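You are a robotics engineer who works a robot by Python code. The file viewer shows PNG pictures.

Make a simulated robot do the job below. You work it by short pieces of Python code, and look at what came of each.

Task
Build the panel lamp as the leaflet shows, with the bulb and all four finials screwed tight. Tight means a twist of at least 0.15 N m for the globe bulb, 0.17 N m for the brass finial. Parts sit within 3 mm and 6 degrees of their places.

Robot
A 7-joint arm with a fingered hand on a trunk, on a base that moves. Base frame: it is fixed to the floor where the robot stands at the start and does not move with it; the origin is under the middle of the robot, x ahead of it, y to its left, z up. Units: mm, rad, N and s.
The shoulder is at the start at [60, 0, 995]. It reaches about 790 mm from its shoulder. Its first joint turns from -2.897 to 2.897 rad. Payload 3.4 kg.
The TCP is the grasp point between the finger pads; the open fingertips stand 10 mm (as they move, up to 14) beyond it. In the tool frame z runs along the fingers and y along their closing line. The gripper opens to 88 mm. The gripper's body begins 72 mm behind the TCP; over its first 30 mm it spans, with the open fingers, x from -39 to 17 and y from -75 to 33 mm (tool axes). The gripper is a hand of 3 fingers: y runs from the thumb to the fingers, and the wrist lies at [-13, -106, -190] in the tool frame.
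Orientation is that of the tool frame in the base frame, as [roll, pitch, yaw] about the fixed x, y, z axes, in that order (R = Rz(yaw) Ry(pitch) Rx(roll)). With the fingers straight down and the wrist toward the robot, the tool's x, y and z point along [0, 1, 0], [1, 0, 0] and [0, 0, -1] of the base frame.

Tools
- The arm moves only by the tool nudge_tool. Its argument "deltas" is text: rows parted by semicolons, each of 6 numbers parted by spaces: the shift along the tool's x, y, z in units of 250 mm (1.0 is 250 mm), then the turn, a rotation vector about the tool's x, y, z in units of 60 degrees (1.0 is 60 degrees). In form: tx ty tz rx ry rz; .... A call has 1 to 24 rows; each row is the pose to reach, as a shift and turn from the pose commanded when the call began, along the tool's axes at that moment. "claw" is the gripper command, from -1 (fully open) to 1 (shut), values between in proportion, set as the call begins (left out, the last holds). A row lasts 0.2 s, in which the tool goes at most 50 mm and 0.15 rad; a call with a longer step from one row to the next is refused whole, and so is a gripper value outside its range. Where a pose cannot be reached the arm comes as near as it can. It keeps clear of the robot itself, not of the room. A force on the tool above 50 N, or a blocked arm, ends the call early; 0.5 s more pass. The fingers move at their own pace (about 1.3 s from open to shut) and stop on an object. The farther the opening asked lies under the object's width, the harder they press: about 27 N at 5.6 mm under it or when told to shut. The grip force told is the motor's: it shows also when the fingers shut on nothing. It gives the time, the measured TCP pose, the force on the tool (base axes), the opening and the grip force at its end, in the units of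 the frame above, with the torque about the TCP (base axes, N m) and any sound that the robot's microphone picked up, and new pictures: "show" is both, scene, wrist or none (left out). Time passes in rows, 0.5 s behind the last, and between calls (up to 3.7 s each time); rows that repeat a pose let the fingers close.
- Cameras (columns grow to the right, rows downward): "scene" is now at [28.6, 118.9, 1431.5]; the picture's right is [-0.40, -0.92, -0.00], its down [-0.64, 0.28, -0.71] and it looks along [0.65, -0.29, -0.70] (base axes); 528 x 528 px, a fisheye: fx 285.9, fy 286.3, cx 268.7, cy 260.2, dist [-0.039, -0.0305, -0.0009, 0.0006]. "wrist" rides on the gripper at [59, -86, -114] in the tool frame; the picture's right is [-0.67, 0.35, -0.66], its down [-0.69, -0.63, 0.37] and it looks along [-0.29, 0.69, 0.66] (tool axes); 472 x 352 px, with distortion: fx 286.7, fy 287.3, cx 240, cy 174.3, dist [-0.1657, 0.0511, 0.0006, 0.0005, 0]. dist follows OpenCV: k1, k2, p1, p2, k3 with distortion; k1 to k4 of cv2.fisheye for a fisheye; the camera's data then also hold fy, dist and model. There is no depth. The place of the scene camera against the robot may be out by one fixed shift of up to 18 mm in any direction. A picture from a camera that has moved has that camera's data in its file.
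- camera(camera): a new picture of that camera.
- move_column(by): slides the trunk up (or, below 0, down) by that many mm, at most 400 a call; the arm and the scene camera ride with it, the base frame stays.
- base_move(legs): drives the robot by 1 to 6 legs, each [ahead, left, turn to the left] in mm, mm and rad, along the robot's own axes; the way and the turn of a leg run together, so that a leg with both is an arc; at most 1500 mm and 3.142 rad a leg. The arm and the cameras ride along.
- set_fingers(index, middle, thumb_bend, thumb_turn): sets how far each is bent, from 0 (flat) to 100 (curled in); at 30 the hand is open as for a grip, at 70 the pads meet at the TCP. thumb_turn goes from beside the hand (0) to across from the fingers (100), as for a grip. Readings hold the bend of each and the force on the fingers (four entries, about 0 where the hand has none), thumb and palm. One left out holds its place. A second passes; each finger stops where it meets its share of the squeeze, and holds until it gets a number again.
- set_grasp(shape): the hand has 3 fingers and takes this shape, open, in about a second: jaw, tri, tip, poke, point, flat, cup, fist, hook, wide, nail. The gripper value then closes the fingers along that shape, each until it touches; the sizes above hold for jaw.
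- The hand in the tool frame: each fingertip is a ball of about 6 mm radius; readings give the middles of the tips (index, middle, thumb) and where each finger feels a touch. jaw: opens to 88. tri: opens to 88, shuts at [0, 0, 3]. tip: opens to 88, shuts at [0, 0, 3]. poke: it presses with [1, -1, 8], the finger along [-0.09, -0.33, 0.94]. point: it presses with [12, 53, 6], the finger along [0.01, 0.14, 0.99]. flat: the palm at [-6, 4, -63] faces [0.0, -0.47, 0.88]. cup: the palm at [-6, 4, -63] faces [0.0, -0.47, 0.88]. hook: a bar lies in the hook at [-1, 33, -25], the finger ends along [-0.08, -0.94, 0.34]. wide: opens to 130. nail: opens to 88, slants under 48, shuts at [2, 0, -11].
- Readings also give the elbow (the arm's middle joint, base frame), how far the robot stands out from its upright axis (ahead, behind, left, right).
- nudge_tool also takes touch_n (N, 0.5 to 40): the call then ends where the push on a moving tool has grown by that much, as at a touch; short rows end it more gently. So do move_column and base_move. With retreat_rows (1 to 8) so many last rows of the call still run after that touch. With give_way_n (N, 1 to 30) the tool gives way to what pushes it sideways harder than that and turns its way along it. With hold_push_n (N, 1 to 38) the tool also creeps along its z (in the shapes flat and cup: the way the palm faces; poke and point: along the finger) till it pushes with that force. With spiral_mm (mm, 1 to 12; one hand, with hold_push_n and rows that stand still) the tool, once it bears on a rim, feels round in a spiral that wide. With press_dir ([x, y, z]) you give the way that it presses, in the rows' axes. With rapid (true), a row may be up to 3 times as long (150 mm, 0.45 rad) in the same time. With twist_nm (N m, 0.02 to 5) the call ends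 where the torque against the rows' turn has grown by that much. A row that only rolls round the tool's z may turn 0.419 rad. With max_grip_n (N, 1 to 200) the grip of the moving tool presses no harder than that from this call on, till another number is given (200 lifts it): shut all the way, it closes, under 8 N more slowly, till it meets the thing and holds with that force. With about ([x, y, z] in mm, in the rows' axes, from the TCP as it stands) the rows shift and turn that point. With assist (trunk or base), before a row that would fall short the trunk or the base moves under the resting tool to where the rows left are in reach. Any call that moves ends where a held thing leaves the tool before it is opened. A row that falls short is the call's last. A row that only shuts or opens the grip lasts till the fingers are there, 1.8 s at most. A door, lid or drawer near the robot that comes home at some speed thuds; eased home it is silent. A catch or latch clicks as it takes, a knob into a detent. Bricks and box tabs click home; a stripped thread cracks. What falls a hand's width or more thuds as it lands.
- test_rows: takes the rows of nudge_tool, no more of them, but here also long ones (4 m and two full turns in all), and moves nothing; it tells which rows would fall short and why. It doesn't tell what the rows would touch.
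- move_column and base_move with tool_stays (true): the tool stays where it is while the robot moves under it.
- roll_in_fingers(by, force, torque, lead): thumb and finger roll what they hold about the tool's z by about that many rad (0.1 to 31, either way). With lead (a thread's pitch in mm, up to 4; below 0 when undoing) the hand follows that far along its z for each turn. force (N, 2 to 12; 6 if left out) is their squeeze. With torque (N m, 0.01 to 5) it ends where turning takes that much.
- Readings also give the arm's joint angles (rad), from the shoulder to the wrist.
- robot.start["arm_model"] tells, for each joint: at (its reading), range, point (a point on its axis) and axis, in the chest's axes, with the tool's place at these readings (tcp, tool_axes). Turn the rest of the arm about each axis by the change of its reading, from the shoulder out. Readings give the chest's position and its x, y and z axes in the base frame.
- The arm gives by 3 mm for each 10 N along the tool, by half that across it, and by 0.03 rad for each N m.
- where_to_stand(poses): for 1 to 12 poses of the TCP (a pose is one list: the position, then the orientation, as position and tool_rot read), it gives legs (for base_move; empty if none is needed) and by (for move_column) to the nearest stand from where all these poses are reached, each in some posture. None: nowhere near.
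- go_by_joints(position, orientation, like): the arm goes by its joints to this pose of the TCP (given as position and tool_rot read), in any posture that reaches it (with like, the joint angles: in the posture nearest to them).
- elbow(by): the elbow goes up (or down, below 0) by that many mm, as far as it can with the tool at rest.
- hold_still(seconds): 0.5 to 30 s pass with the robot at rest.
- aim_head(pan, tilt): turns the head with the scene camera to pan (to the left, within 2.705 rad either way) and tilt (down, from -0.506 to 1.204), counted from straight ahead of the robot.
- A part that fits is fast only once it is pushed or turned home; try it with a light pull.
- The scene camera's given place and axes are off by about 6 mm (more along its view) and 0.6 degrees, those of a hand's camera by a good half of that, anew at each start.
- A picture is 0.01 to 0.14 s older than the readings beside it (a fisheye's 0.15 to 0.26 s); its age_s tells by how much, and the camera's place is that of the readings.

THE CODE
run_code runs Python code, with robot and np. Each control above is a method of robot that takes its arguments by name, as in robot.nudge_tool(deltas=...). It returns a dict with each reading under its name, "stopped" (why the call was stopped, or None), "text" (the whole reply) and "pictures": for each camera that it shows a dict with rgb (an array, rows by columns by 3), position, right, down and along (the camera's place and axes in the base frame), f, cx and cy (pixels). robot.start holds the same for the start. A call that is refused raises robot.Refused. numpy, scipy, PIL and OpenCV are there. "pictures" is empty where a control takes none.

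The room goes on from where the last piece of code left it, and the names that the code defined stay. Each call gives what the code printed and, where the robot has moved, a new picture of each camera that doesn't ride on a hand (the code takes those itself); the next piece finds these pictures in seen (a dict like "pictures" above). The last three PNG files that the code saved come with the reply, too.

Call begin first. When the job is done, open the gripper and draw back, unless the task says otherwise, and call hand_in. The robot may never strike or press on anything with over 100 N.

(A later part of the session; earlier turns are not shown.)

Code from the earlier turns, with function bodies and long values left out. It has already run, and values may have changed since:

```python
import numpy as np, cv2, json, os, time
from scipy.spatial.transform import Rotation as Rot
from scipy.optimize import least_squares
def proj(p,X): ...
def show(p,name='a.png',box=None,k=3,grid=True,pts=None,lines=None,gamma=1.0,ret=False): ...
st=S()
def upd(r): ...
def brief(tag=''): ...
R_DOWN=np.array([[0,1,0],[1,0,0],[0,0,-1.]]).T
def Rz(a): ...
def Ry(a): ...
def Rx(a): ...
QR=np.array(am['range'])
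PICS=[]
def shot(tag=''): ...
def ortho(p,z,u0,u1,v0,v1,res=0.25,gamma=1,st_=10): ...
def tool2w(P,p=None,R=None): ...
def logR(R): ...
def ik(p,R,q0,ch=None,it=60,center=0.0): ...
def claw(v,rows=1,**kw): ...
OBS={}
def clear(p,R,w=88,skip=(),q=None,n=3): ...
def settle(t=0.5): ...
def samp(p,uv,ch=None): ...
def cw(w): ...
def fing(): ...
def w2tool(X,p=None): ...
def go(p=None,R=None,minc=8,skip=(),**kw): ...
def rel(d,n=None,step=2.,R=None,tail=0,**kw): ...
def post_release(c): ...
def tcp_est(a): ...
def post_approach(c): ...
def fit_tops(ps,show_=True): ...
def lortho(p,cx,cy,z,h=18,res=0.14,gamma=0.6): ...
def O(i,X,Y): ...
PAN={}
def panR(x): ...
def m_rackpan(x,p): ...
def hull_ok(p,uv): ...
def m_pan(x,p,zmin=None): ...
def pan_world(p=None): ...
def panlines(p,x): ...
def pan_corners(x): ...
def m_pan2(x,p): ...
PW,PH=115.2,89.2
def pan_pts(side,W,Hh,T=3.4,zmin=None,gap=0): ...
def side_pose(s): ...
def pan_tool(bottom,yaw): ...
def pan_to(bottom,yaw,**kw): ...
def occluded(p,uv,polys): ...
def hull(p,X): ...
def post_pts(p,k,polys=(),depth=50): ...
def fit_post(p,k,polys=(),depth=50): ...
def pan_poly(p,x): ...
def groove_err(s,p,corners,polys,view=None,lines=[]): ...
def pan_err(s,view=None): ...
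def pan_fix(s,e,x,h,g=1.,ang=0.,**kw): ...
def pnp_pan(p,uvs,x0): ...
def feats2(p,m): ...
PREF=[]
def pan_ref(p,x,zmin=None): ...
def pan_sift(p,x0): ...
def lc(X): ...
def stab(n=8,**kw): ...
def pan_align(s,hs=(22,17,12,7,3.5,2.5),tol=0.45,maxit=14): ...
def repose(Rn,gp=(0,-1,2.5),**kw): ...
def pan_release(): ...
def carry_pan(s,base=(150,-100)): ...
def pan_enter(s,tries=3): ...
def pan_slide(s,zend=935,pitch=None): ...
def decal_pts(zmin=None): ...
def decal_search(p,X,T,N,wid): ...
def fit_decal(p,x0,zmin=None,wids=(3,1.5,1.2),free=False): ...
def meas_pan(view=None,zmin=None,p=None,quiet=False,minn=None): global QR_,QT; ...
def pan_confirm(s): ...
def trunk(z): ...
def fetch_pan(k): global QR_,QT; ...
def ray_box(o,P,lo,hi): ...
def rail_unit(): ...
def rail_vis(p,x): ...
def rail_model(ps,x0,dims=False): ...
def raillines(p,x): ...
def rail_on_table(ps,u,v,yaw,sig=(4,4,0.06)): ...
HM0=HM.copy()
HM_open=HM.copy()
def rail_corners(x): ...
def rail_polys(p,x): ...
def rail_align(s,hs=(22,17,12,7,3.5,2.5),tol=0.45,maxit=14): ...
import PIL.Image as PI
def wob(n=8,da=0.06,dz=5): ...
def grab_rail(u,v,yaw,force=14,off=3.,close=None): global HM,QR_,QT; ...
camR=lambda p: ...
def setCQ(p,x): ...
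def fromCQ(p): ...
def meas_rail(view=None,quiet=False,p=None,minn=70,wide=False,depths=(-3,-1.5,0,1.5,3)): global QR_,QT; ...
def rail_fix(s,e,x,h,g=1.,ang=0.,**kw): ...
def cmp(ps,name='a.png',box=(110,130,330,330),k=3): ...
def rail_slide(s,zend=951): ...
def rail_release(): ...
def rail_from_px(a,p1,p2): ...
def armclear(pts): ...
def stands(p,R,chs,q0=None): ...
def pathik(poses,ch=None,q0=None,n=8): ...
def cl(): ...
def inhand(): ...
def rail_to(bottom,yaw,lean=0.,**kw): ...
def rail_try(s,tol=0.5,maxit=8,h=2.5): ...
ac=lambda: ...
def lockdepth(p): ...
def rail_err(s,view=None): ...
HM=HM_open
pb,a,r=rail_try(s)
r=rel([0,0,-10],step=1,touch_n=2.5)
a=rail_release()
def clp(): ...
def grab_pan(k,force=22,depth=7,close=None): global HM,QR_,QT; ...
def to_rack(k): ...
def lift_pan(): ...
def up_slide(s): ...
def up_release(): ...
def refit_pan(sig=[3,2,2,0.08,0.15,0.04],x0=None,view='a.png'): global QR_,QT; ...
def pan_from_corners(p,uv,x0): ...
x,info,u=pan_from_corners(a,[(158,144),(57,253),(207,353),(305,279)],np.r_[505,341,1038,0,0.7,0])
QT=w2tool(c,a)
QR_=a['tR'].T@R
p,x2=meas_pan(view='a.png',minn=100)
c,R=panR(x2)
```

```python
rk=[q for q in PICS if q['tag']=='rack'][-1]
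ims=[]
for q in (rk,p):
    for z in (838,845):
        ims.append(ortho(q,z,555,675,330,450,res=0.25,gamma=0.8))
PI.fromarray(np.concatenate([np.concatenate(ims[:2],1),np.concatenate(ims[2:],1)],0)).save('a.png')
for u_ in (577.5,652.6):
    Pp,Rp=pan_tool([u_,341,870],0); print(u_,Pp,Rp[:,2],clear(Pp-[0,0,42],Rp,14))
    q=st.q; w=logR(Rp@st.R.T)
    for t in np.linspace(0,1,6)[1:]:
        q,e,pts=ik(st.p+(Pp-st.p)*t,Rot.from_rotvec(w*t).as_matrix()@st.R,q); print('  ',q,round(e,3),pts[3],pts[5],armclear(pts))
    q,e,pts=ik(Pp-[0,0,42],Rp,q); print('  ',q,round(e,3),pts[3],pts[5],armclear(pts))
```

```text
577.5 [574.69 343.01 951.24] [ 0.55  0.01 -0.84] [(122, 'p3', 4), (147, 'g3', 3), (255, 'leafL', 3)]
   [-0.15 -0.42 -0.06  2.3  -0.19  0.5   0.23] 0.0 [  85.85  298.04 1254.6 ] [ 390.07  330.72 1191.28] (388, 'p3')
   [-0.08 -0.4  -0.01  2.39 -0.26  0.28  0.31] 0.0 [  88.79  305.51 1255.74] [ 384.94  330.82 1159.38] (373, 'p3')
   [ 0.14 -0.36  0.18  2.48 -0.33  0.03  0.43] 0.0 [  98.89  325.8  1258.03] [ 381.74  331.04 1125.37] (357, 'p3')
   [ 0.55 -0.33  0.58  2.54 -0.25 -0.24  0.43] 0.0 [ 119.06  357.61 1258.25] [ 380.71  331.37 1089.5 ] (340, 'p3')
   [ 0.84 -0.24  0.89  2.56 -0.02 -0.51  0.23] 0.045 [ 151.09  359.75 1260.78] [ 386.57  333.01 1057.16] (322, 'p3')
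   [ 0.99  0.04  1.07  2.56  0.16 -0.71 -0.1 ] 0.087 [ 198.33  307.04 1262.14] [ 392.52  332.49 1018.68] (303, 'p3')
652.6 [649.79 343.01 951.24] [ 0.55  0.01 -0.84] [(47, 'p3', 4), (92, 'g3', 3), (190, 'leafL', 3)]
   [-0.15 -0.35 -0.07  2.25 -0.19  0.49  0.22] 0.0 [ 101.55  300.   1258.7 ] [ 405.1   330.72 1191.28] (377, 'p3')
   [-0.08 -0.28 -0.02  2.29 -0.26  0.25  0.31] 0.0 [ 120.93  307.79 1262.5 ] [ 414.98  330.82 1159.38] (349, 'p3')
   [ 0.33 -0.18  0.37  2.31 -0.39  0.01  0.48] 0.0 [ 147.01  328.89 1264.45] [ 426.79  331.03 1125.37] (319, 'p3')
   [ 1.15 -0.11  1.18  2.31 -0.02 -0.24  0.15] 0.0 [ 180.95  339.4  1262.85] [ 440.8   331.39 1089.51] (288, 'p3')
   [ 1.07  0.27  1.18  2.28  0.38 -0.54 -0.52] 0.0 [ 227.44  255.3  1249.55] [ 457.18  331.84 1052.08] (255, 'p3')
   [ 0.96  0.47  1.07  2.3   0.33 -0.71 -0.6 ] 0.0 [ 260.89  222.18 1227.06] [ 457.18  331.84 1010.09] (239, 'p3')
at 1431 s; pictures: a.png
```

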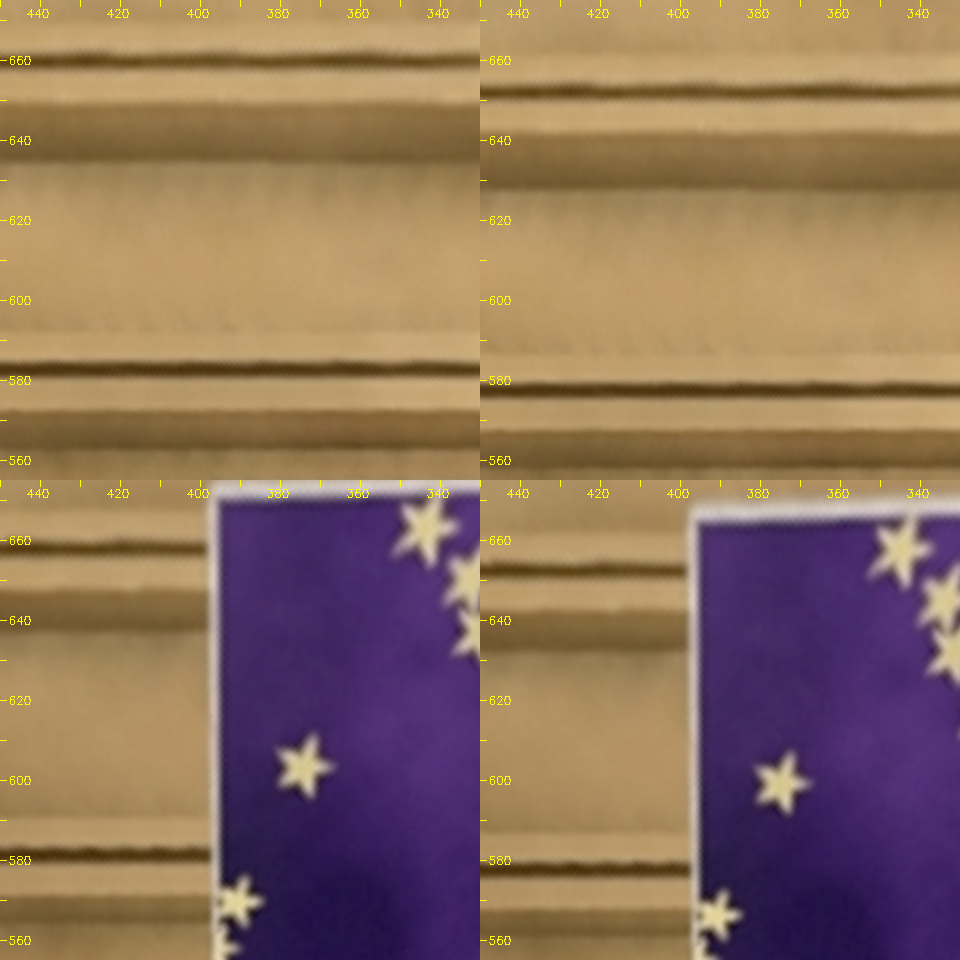

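```python
def slot_err(us=652.4,view=None):
    p,x=meas_pan(minn=110); C=pan_corners(x); V=np.arange(345,545,4.); U=np.arange(-3.5,3.51,0.1)+us; out=[]
    poly=[(pan_poly(p,x),2.5)]
    for v in V:
        X=np.c_[U,np.full(len(U),v),np.full(len(U),845.)]; uv=proj(p,X)
        if uv.min()<3 or uv[:,1].max()>348 or uv[:,0].max()>468 or occluded(p,uv,poly).any() or (HM[uv[:,1].round().astype(int),uv[:,0].round().astype(int)]==0).any(): continue
        g=samp(p,uv).mean(1); w=np.clip((g.max()+g.min())/2-g,0,None)
        if g.max()-g.min()>30: out.append((v,(w*U).sum()/w.sum()))
    out=np.array(out); u0=np.median(out[:,1]); e=C[:,0]-u0
    print('  slot %.2f n %d v %.0f..%.0f sd %.2f | err %.2f %.2f height %.1f %.1f'%(u0,len(out),out[:,0].min(),out[:,0].max(),out[:,1].std(),e[0],e[1],C[0,2]-845,C[1,2]-845))
    if view: show(p,view,k=2.5,gamma=0.8,lines=panlines(p,x),pts=proj(p,np.c_[out[:,1],out[:,0],np.full(len(out),845.)]))
    return e,C,x
Pp,Rp=pan_tool([652.4,450,862],0); q=st.q; mid=(np.array([560,450,1010.]),st.R)
p0,R0=st.p,st.R
for P1,R1 in (mid,(Pp,Rp),(Pp-[0,0,35],Rp)):
    w=logR(R1@R0.T)
    for t in np.linspace(0,1,6)[1:]:
        q,e,pts=ik(p0+(P1-p0)*t,Rot.from_rotvec(w*t).as_matrix()@R0,q); print('  ',q,round(e,3))
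    p0,R0=P1,R1
```

```text
[-0.18 -0.35 -0.02  2.17 -0.17  0.69  0.26] 0.0
   [-0.17 -0.29  0.04  2.13 -0.2   0.67  0.34] 0.0
   [-0.17 -0.22  0.1   2.08 -0.25  0.67  0.43] 0.0
   [-0.17 -0.15  0.16  2.03 -0.3   0.67  0.52] 0.0
   [-0.18 -0.08  0.21  1.97 -0.36  0.67  0.62] 0.0
   [-0.16 -0.06  0.23  2.04 -0.57  0.51  0.82] 0.0
   [-0.12 -0.02  0.27  2.1  -0.95  0.38  1.2 ] 0.0
   [-0.11  0.03  0.29  2.15 -1.55  0.36  1.79] 0.0
   [-0.12  0.12  0.29  2.18 -2.07  0.45  2.3 ] 0.0
   [-0.12  0.23  0.29  2.18 -2.37  0.62  2.57] 0.0
   [-0.12  0.25  0.29  2.18 -2.39  0.64  2.6 ] 0.0
   [-0.12  0.27  0.29  2.19 -2.41  0.66  2.62] 0.0
   [-0.12  0.29  0.29  2.19 -2.43  0.68  2.64] 0.0
   [-0.12  0.31  0.29  2.19 -2.45  0.7   2.65] 0.0
   [-0.12  0.33  0.3   2.19 -2.47  0.72  2.67] 0.0
at 1431 s; pictures: none, as the robot has not moved
```

```python
print(QR.T)
go([560,465,1010],step=15,quiet=True); meas_pan(minn=110); fing()
Pp,Rp=pan_tool([652.4,465,862],0); go(Pp,Rp,step=9,astep=0.05,quiet=True); print(st.q); fing()
e,C,x=slot_err(view='a.png')
```

```text
[[-2.86 -1.47 -2.57  0.03 -2.86 -2.01 -3.  ]
 [ 2.86  2.06  2.57  2.57  2.86  2.01  3.  ]]
top [ 567.38  464.75 1014.62] yaw 0.023 lean 0.583 roll -0.012 | tool [-1.34  7.19 -5.4 ] (180, 0.07) 151
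w 0.1 gf 10.5 tips [[3.4, 8.5, 3.0], [-10.0, 8.1, 4.5], [1.8, 1.8, -6.9]] ff [7.1, 3.7, 0.0, 0.0, 10.5, 0.0] bend [68.0, 67.0, 63.0, 100.0]
[-0.19  0.25  0.26  2.15 -2.31  0.64  2.55]
w 0.1 gf 11.3 tips [[3.4, 8.5, 3.0], [-9.7, 9.2, 4.4], [1.8, 1.8, -6.9]] ff [7.7, 4.1, 0.1, 0.0, 11.7, 0.1] bend [68.0, 66.0, 63.0, 100.0]
top [652.66 463.56 951.47] yaw 0.036 lean 0.025 roll 0.001 | tool [-1.35  7.48 -5.13] (188, 0.08) 255
  slot 650.98 n 27 v 437..541 sd 0.25 | err -2.68 1.50 height 17.4 17.2
at 1437 s; pictures: scene, a.png
```

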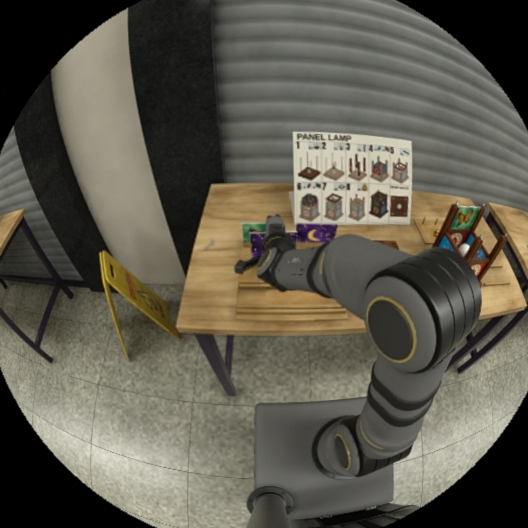

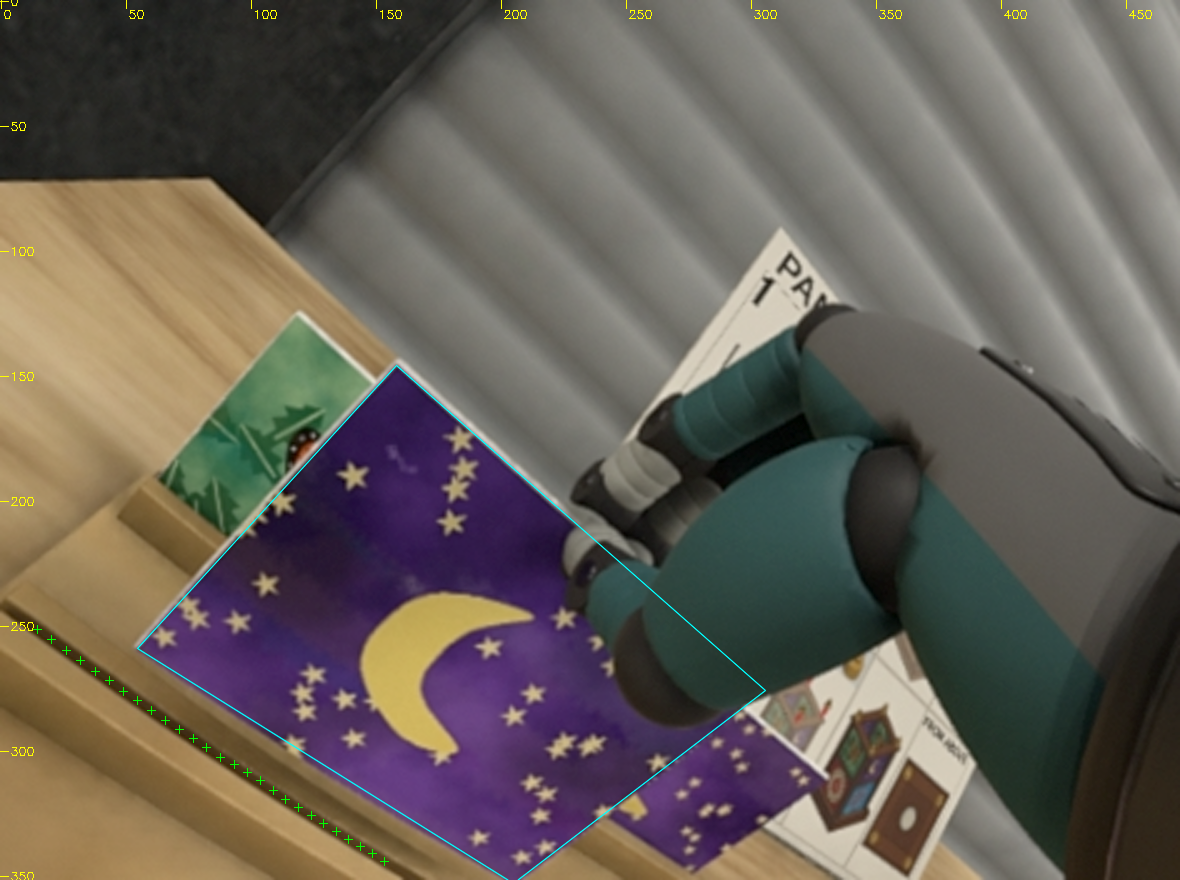

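```python
def slot_fix(e,C,x,h,g=1.,ang=0.):
    b=C.mean(0); dR=Rz((e[0]-e[1])/PW*g)@Ry(-x[4]*ang)@Rx(-x[5]*ang); bn=b+[-e.mean()*g,0,845+h-b[2]]
    return rel(bn+dR@(st.p-b)-st.p,R=dR@st.R,step=3,tail=1)
slot_fix(e,C,x,8,1,1); e,C,x=slot_err(651.5)
for i in range(5):
    slot_fix(e,C,x,2.5,0.85,0.4); e,C,x=slot_err(651.5)
    if np.abs(e).max()<0.45: break
r=rel([0,0,-8],step=1,touch_n=1.8); brief(); fing()
p,x=meas_pan(minn=80,zmin=-75,view='a.png'); print(pan_corners(x))
```

```text
top [651.8  463.03 943.65] yaw -0.004 lean 0.008 roll -0.005 | tool [-2.66  7.73 -4.63] (191, 0.12) 459
  slot 652.73 n 29 v 429..541 sd 0.25 | err -1.42 -1.91 height 9.2 9.7
top [652.97 462.78 934.71] yaw 0.007 lean 0.042 roll 0.006 | tool [-0.97  8.   -3.37] (189, 0.1) 544
  slot 649.90 n 5 v 525..541 sd 0.04 | err -1.08 -0.29 height 0.9 0.2
top [651.87 463.43 937.63] yaw -0.005 lean -0.010 roll -0.006 | tool [-1.16  8.11 -4.95] (191, 0.11) 423
  slot 650.86 n 5 v 525..541 sd 0.05 | err 2.18 1.56 height 3.1 3.8
top [648.52 463.77 937.  ] yaw 0.029 lean 0.013 roll 0.006 | tool [-2.17  7.18 -5.6 ] (149, 0.2) 445
  slot 649.39 n 5 v 525..541 sd 0.05 | err -3.76 -0.38 height 3.2 2.5
top [652.72 463.18 935.67] yaw -0.031 lean -0.003 roll -0.003 | tool [-2.04  8.26 -4.66] (158, 0.14) 381
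  slot 650.85 n 5 v 525..541 sd 0.03 | err 3.89 0.37 height 1.3 1.6
top [650.54 463.2  936.25] yaw 0.012 lean 0.017 roll 0.011 | tool [-1.27  8.38 -5.03] (191, 0.12) 408
  slot 651.18 n 5 v 525..541 sd 0.05 | err -2.85 -1.45 height 2.7 1.5
 p [647.6 465.7 925.9] z [ 0.59 -0.01 -0.81] y [ 0.81 -0.06  0.58] F [-0.7  0.3 -0.3] M [ 0.01  0.   -0.02] w 0.1 gf 11.8 stop stopped in row 7: the force on the tool changed by as much as was asked; the commanded pose now lies on the row's line, as far along as the tool got
w 0.1 gf 11.8 tips [[3.4, 8.5, 3.0], [-9.7, 9.2, 4.4], [2.0, 3.8, -7.6]] ff [7.6, 3.7, 0.0, 0.0, 11.4, 0.1] bend [68.0, 66.0, 63.0, 100.0]
top [649.98 463.69 935.3 ] yaw 0.023 lean 0.008 roll 0.000 | tool [-1.65  7.51 -6.22] (103, 0.1) 342
[[647.9  521.29 846.12]
 [650.59 406.12 846.08]]
at 1444 s; pictures: scene, a.png
```

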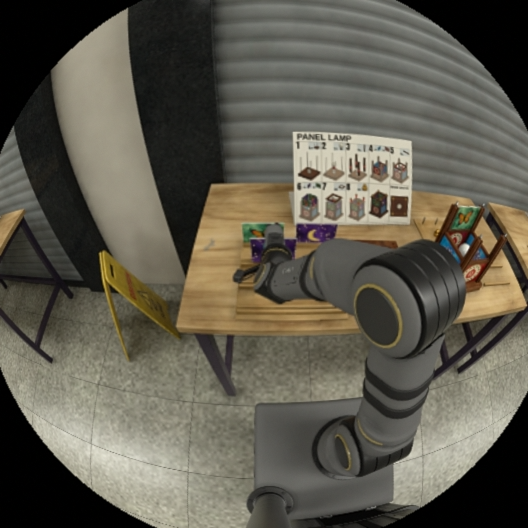

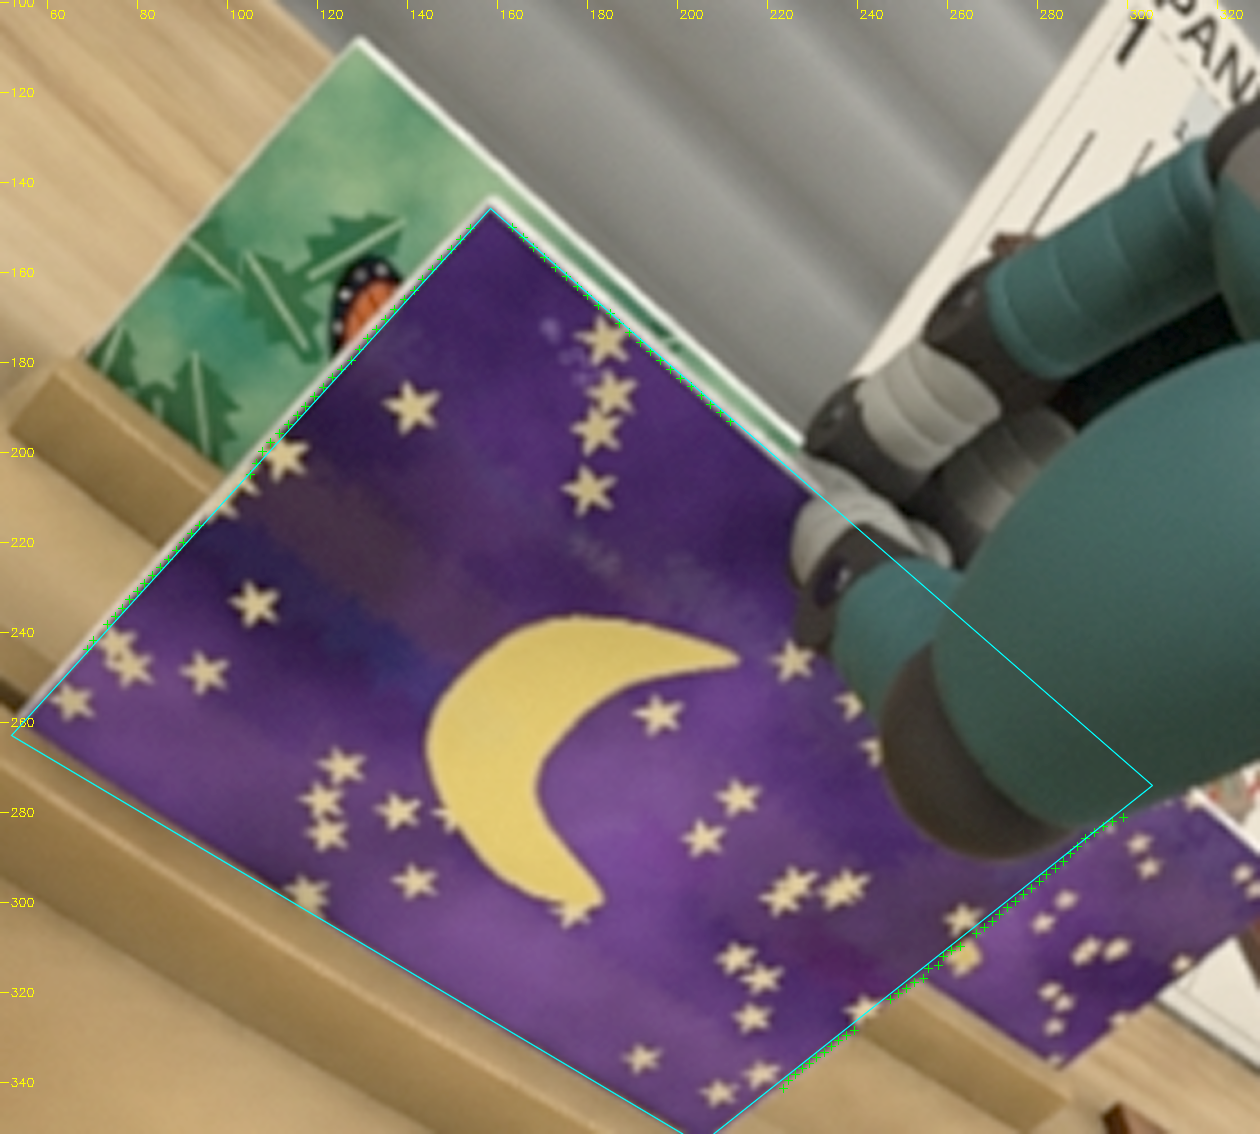

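```python
im=ortho(p,845,630,675,395,555,res=0.12,gamma=0.7); im2=ortho(PICS[-2],845,630,675,395,555,res=0.12,gamma=0.7); PI.fromarray(np.concatenate([im,im2],0)).save('a.png')
```

```text
at 1444 s; pictures: a.png
```

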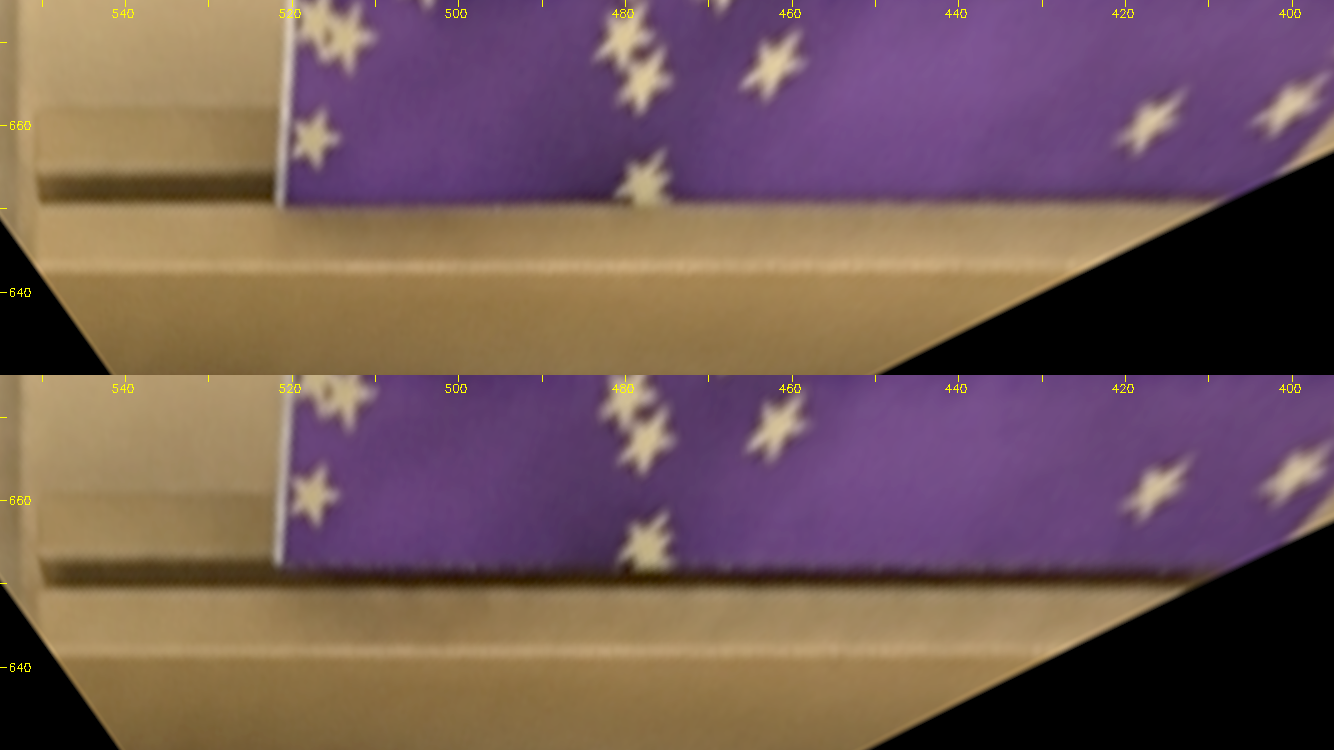

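```python
def slot_try(dn,df,up=1.5,down=7):
    b=np.array([652,463.5,845.]); dR=Rz(-(dn-df)/PW)
    rel(b+[(dn+df)/2,0,up]+dR@(st.p-b)-st.p,R=dR@st.R,n=2,tail=1); a=shot()
    r=rel([0,0,-down],step=1,touch_n=2.0); brief(); fing(); p=shot()
    PI.fromarray(np.concatenate([ortho(q,845,635,668,395,555,res=0.12,gamma=0.7) for q in (a,p)],0)).save('a.png'); return r
r=slot_try(0.8,-0.1)
```

```text
p [647.2 466.  924.2] z [ 0.58 -0.02 -0.81] y [ 0.81 -0.07  0.58] F [ 0.2 -0.9  1.2] M [-0.03 -0.01  0.03] w 0.1 gf 12.1 stop stopped in row 4: the force on the tool changed by as much as was asked; the commanded pose now lies on the row's line, as far along as the tool got
w 0.1 gf 12.1 tips [[3.4, 8.5, 3.0], [-9.7, 9.2, 4.4], [2.0, 3.8, -7.6]] ff [7.9, 3.9, 0.0, 0.0, 11.8, 0.0] bend [68.0, 66.0, 63.0, 100.0]
at 1446 s; pictures: scene, a.png
```

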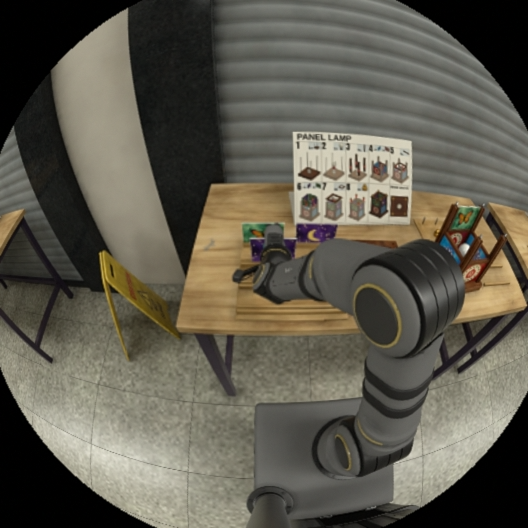

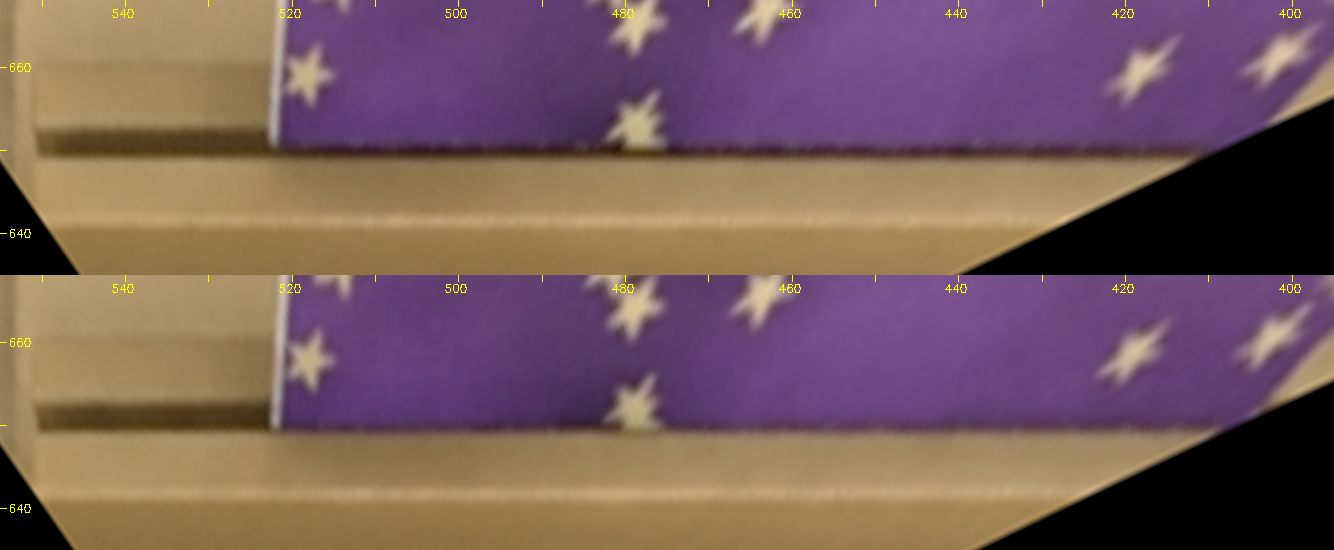

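```python
r=slot_try(0.6,0.6,up=0.8,down=7)
```

```text
p [647.6 465.6 919. ] z [ 0.59 -0.02 -0.81] y [ 0.81 -0.07  0.59] F [-0.7  0.7  0. ] M [ 0.   -0.01  0.01] w 0.1 gf 11.7 stop None
w 0.1 gf 11.7 tips [[3.4, 8.5, 3.0], [-9.7, 9.2, 4.4], [2.0, 3.8, -7.6]] ff [7.8, 3.8, 0.0, 0.1, 11.5, 0.0] bend [68.0, 66.0, 63.0, 100.0]
at 1449 s; pictures: scene, a.png
```

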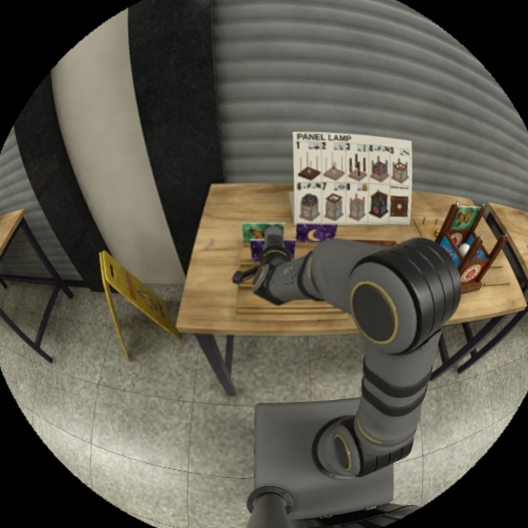

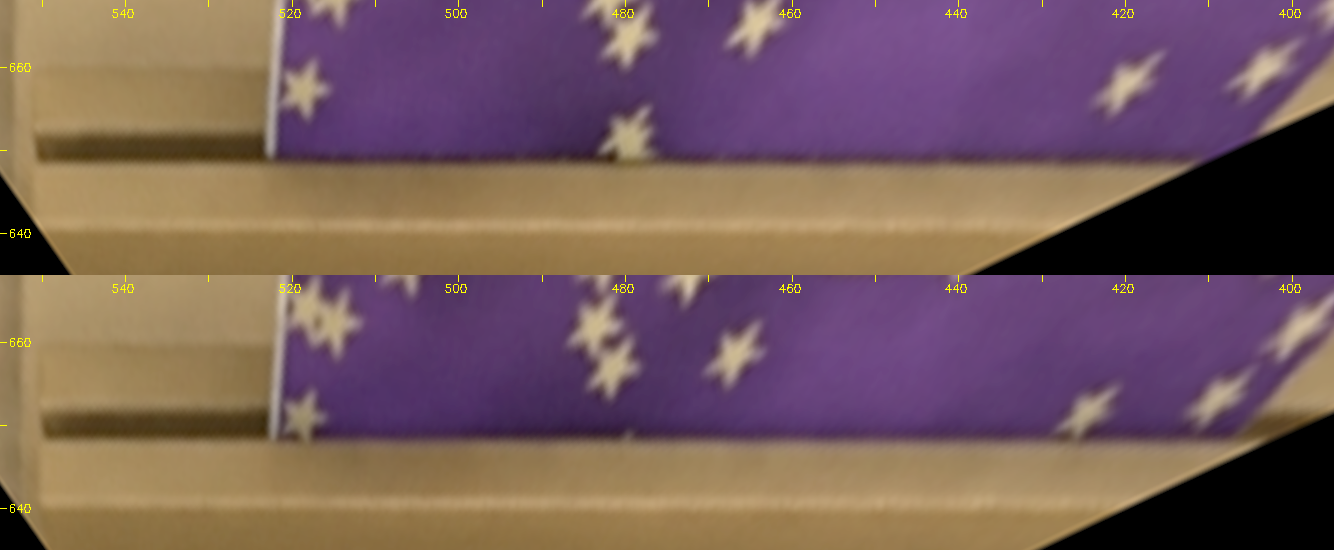

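```python
r=rel([0,0,-15],step=1,touch_n=2.5); brief()
upd(robot.set_fingers(index=58,middle=58,thumb_bend=58)); fing(); brief()
r=rel([0,0,30],step=5,touch_n=3); brief()
upd(robot.set_grasp(shape='jaw')); claw(cw(24),rows=5)
go([640,465,1000],quiet=True); go([652,465,1000],R_DOWN,step=10,astep=0.05,quiet=True); print(st.q)
PAN['p2']=np.array([652.6,464.,917.8]); OBS['p2']=(PAN['p2']+[0,58,0],PAN['p2']-[0,58,0],OBS['g3'][2]); print(OBS['g3'])
go(PAN['p2']+[2,1,25],R_DOWN,quiet=True); settle(); HM=HM_open; a=shot('rack'); x,info,u=fit_decal(a,np.r_[PAN['p2'],0,0,0],-66); print(x,info); HM=HM0
show(a,'a.png',k=2.5,pts=u,lines=panlines(a,x))
```

```text
p [648.2 465.4 909.4] z [ 0.58 -0.02 -0.81] y [ 0.81 -0.07  0.58] F [0.7 0.1 1.7] M [-0.01 -0.01  0.02] w 0.1 gf 12.2 stop stopped in row 13: the force on the tool changed by as much as was asked; the commanded pose now lies on the row's line, as far along as the tool got
w 26.3 gf 0.1 tips [[5.2, 19.8, 2.7], [-9.2, 20.3, 2.2], [-2.6, -20.0, 2.3]] ff [0.0, 0.0, 0.0, 0.1, 0.0, 0.0] bend [57.0, 57.0, 57.0, 100.0]
 p [648.5 465.3 909. ] z [ 0.58 -0.02 -0.81] y [ 0.81 -0.07  0.58] F [-0.2 -0.2  0. ] M [0.   0.   0.02] w 26.3 gf 0.1 stop None
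 p [648.3 466.6 938.8] z [ 0.58 -0.02 -0.81] y [ 0.81 -0.07  0.58] F [ 0.4 -0.4  0.9] M [-0.01 -0.   -0.03] w 25.8 gf 0.0 stop None
[ 0.01  0.3   0.41  1.58 -0.52  0.73  0.65]
(array([727.7, 435.3, 914.8]), array([727.7, 547.3, 914.8]), 3)
[652.21 463.94 918.29  -0.    -0.    -0.01] (107, 0.05)
at 1464 s; pictures: scene, a.png
```

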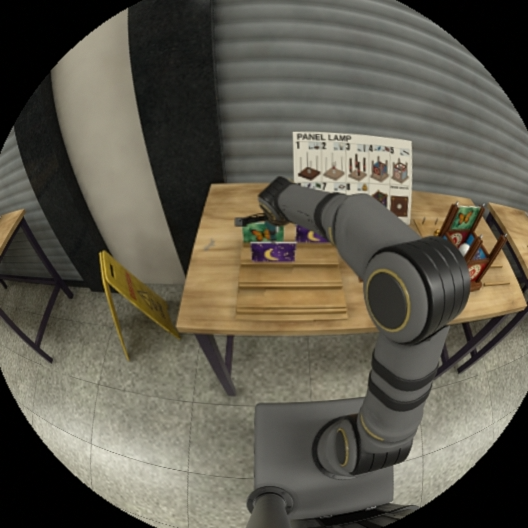

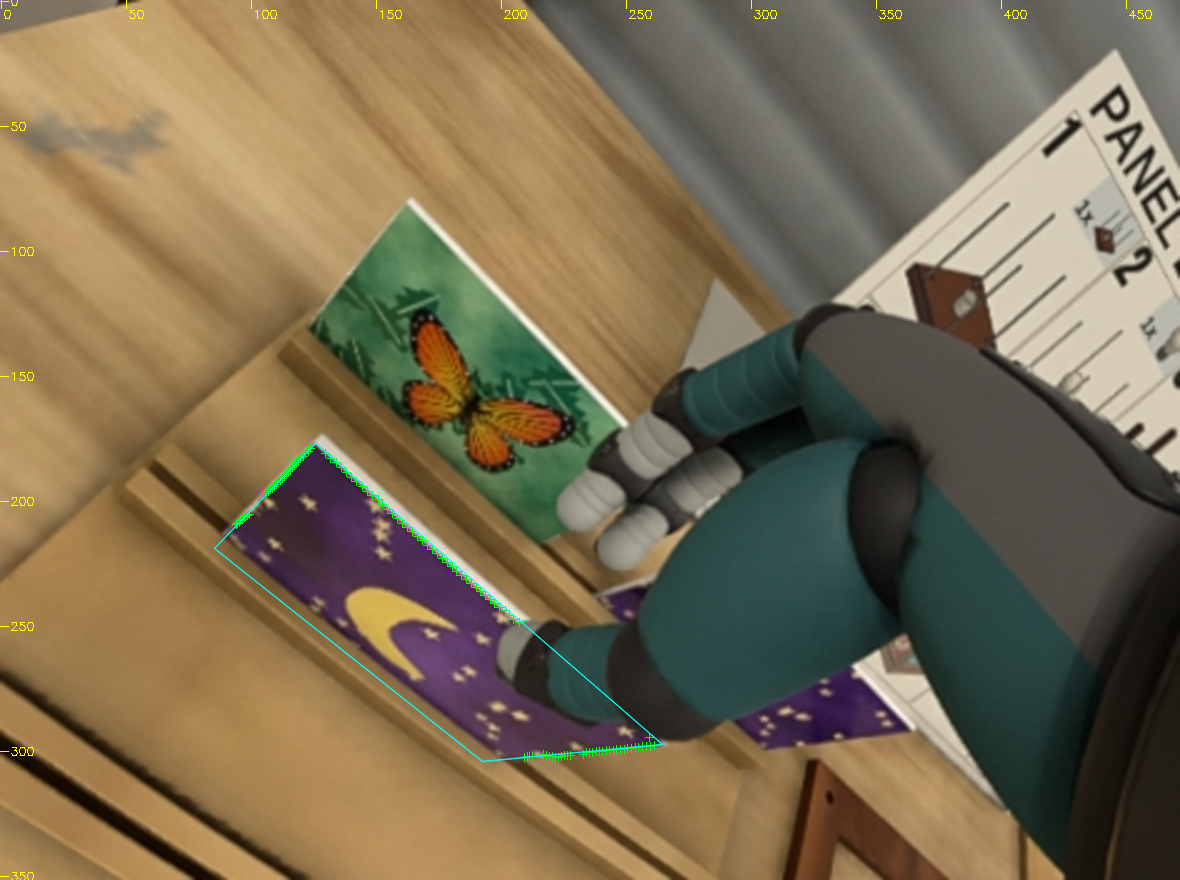

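```python
def grab_pan2(k,depth=9,du=0.,nums=(71.8,71,72.5)):
    global QT,QR_,HM
    P=PAN[k].copy(); go(P+[du,1,25],R_DOWN,quiet=True); settle(); HM=HM_open; a=shot('rack')
    x,info,u=fit_decal(a,np.r_[P,0,0,0],-66); print('rack fit',x,info); HM=HM0
    if info[0]<70 or info[1]>0.25 or np.abs(x[:3]-P).max()>3:
        show(a,'a.png',k=2.5,pts=u,lines=panlines(a,x)); raise RuntimeError('panel not where expected')
    T_=x[:3]+[du,1,-depth]; r=rel(T_-tcp_est(a),step=6,touch_n=4,tail=1,max_grip_n=40); brief()
    upd(robot.set_fingers(index=66,middle=66,thumb_bend=66)); fing()
    upd(robot.set_fingers(index=nums[0],middle=nums[1],thumb_bend=nums[2])); fing(); upd(robot.hold_still(seconds=1.0)); fing(); brief()
    print([l for l in st.r['text'].split('\n') if l.startswith('touch')])
    QT,QR_=w2tool(P),st.R.T; PREF.clear()
    return meas_pan(view='a.png',zmin=-66,minn=60)
p,x=grab_pan2('p2')
```

```text
rack fit [652.19 463.56 918.65  -0.     0.    -0.  ] (108, 0.07)
 p [652.9 464.  908.4] z [ 0. -0. -1.] y [ 1. -0.  0.] F [-0.6 -0.  -0.4] M [-0.01  0.02  0.01] w 25.4 gf 0.0 stop None
w 7.5 gf 0.0 tips [[5.6, 11.0, 3.3], [-8.9, 10.9, 3.1], [1.7, -11.3, 2.3]] ff [0.0, 0.1, 0.1, 0.0, 0.0, 0.1] bend [66.0, 66.0, 65.0, 100.0]
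w 0.0 gf 13.1 tips [[5.3, 5.3, 2.4], [-8.1, 5.3, 2.7], [1.1, -5.8, 1.9]] ff [6.9, 6.5, 0.1, 0.0, 13.1, 0.0] bend [70.0, 71.0, 70.0, 100.0]
w 0.0 gf 13.2 tips [[5.3, 5.3, 2.4], [-8.1, 5.3, 2.7], [1.1, -5.8, 1.9]] ff [6.8, 6.4, 0.0, 0.0, 13.1, 0.1] bend [70.0, 71.0, 70.0, 100.0]
 p [652.8 464.  908.6] z [ 0. -0. -1.] y [ 1. -0.  0.] F [ 0.1 -0.4  1.3] M [-0.01  0.01  0.03] w 0.0 gf 13.2 stop None
['touch: [[4.6, 1.6, 2.6], [-8.4, 1.3, 1.9], [1.2, -2.0, 1.6]]']
top [651.94 463.05 918.28] yaw -0.007 lean -0.017 roll -0.002 | tool [-1.01 -0.81 -9.68] (99, 0.06) 0
at 1470 s; pictures: scene, a.png
```

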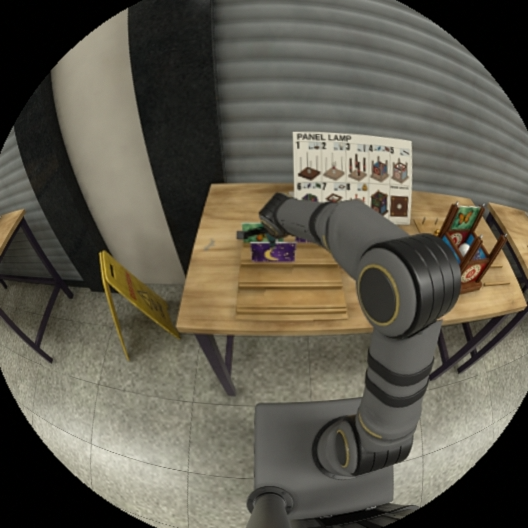

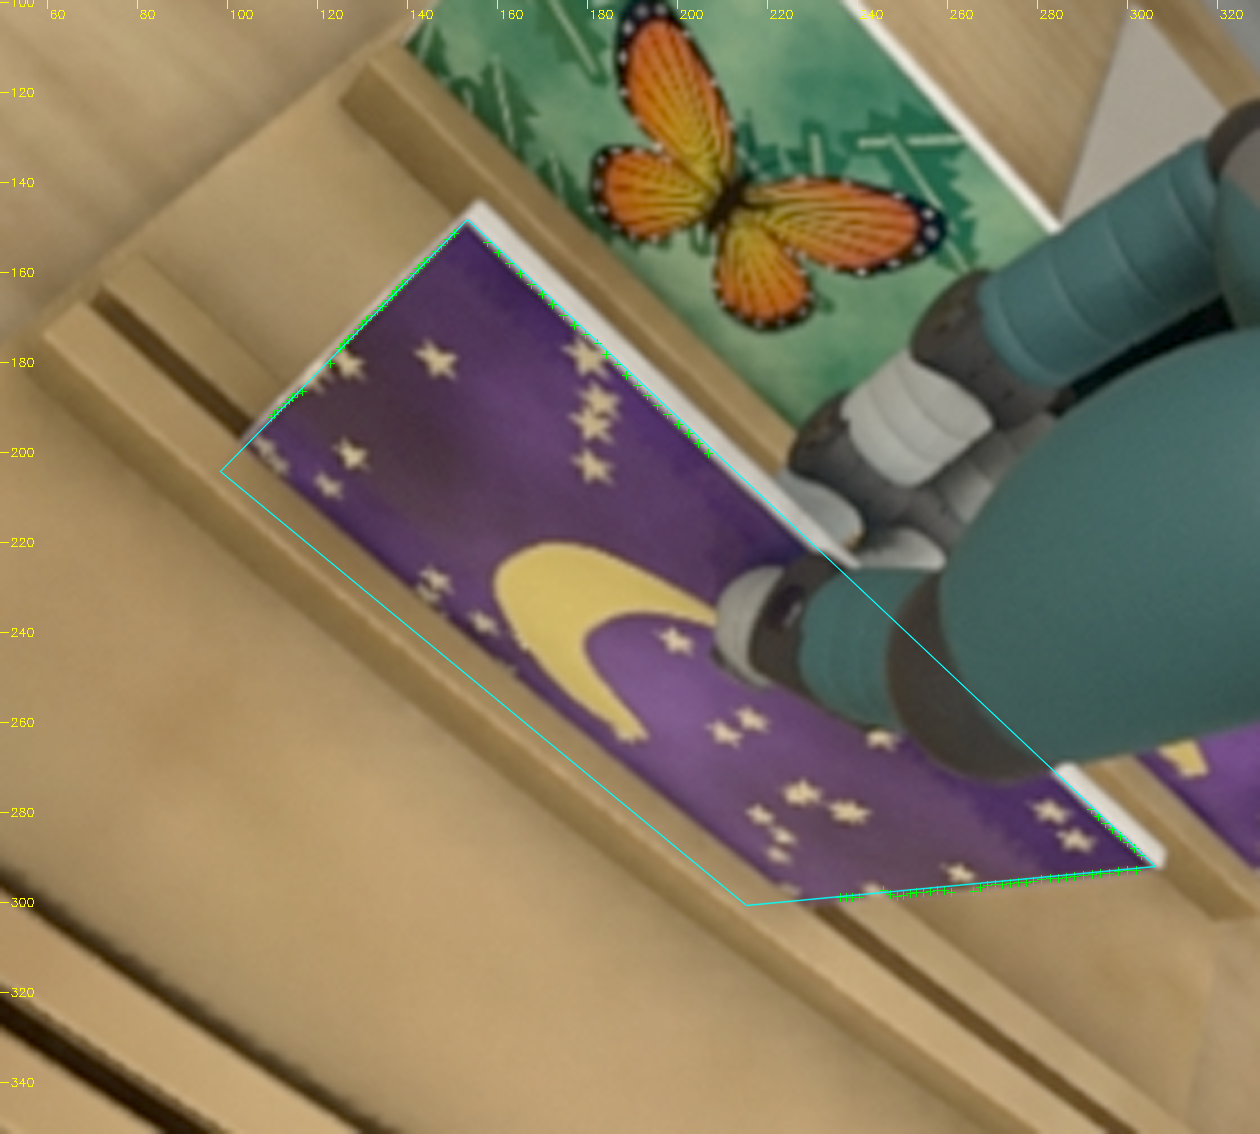

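```python
r=rel([0,0,24],step=3,touch_n=5); brief(); fing(); meas_pan()
upd(robot.hold_still(seconds=2)); fing(); meas_pan(view='a.png')
```

```text
p [651.9 465.  932.8] z [ 0.  0. -1.] y [ 1.   -0.01  0.  ] F [-0.1 -0.6 -0.1] M [-0.    0.03 -0.01] w 0.0 gf 12.9 stop None
w 0.0 gf 12.9 tips [[5.3, 5.3, 2.4], [-8.1, 5.3, 2.7], [0.8, -5.1, 2.5]] ff [7.3, 5.6, 0.1, 0.1, 13.0, 0.0] bend [70.0, 71.0, 70.0, 100.0]
top [651.5  464.15 942.03] yaw -0.068 lean 0.006 roll -0.027 | tool [-0.8  -0.33 -9.24] (163, 0.12) 38
w 0.0 gf 12.9 tips [[5.3, 5.3, 2.4], [-8.1, 5.3, 2.7], [0.8, -5.1, 2.5]] ff [7.3, 5.6, 0.0, 0.0, 12.9, 0.0] bend [70.0, 71.0, 70.0, 100.0]
top [651.45 464.14 942.06] yaw -0.067 lean 0.006 roll -0.026 | tool [-0.82 -0.38 -9.26] (164, 0.12) 193
at 1474 s; pictures: scene, a.png
```

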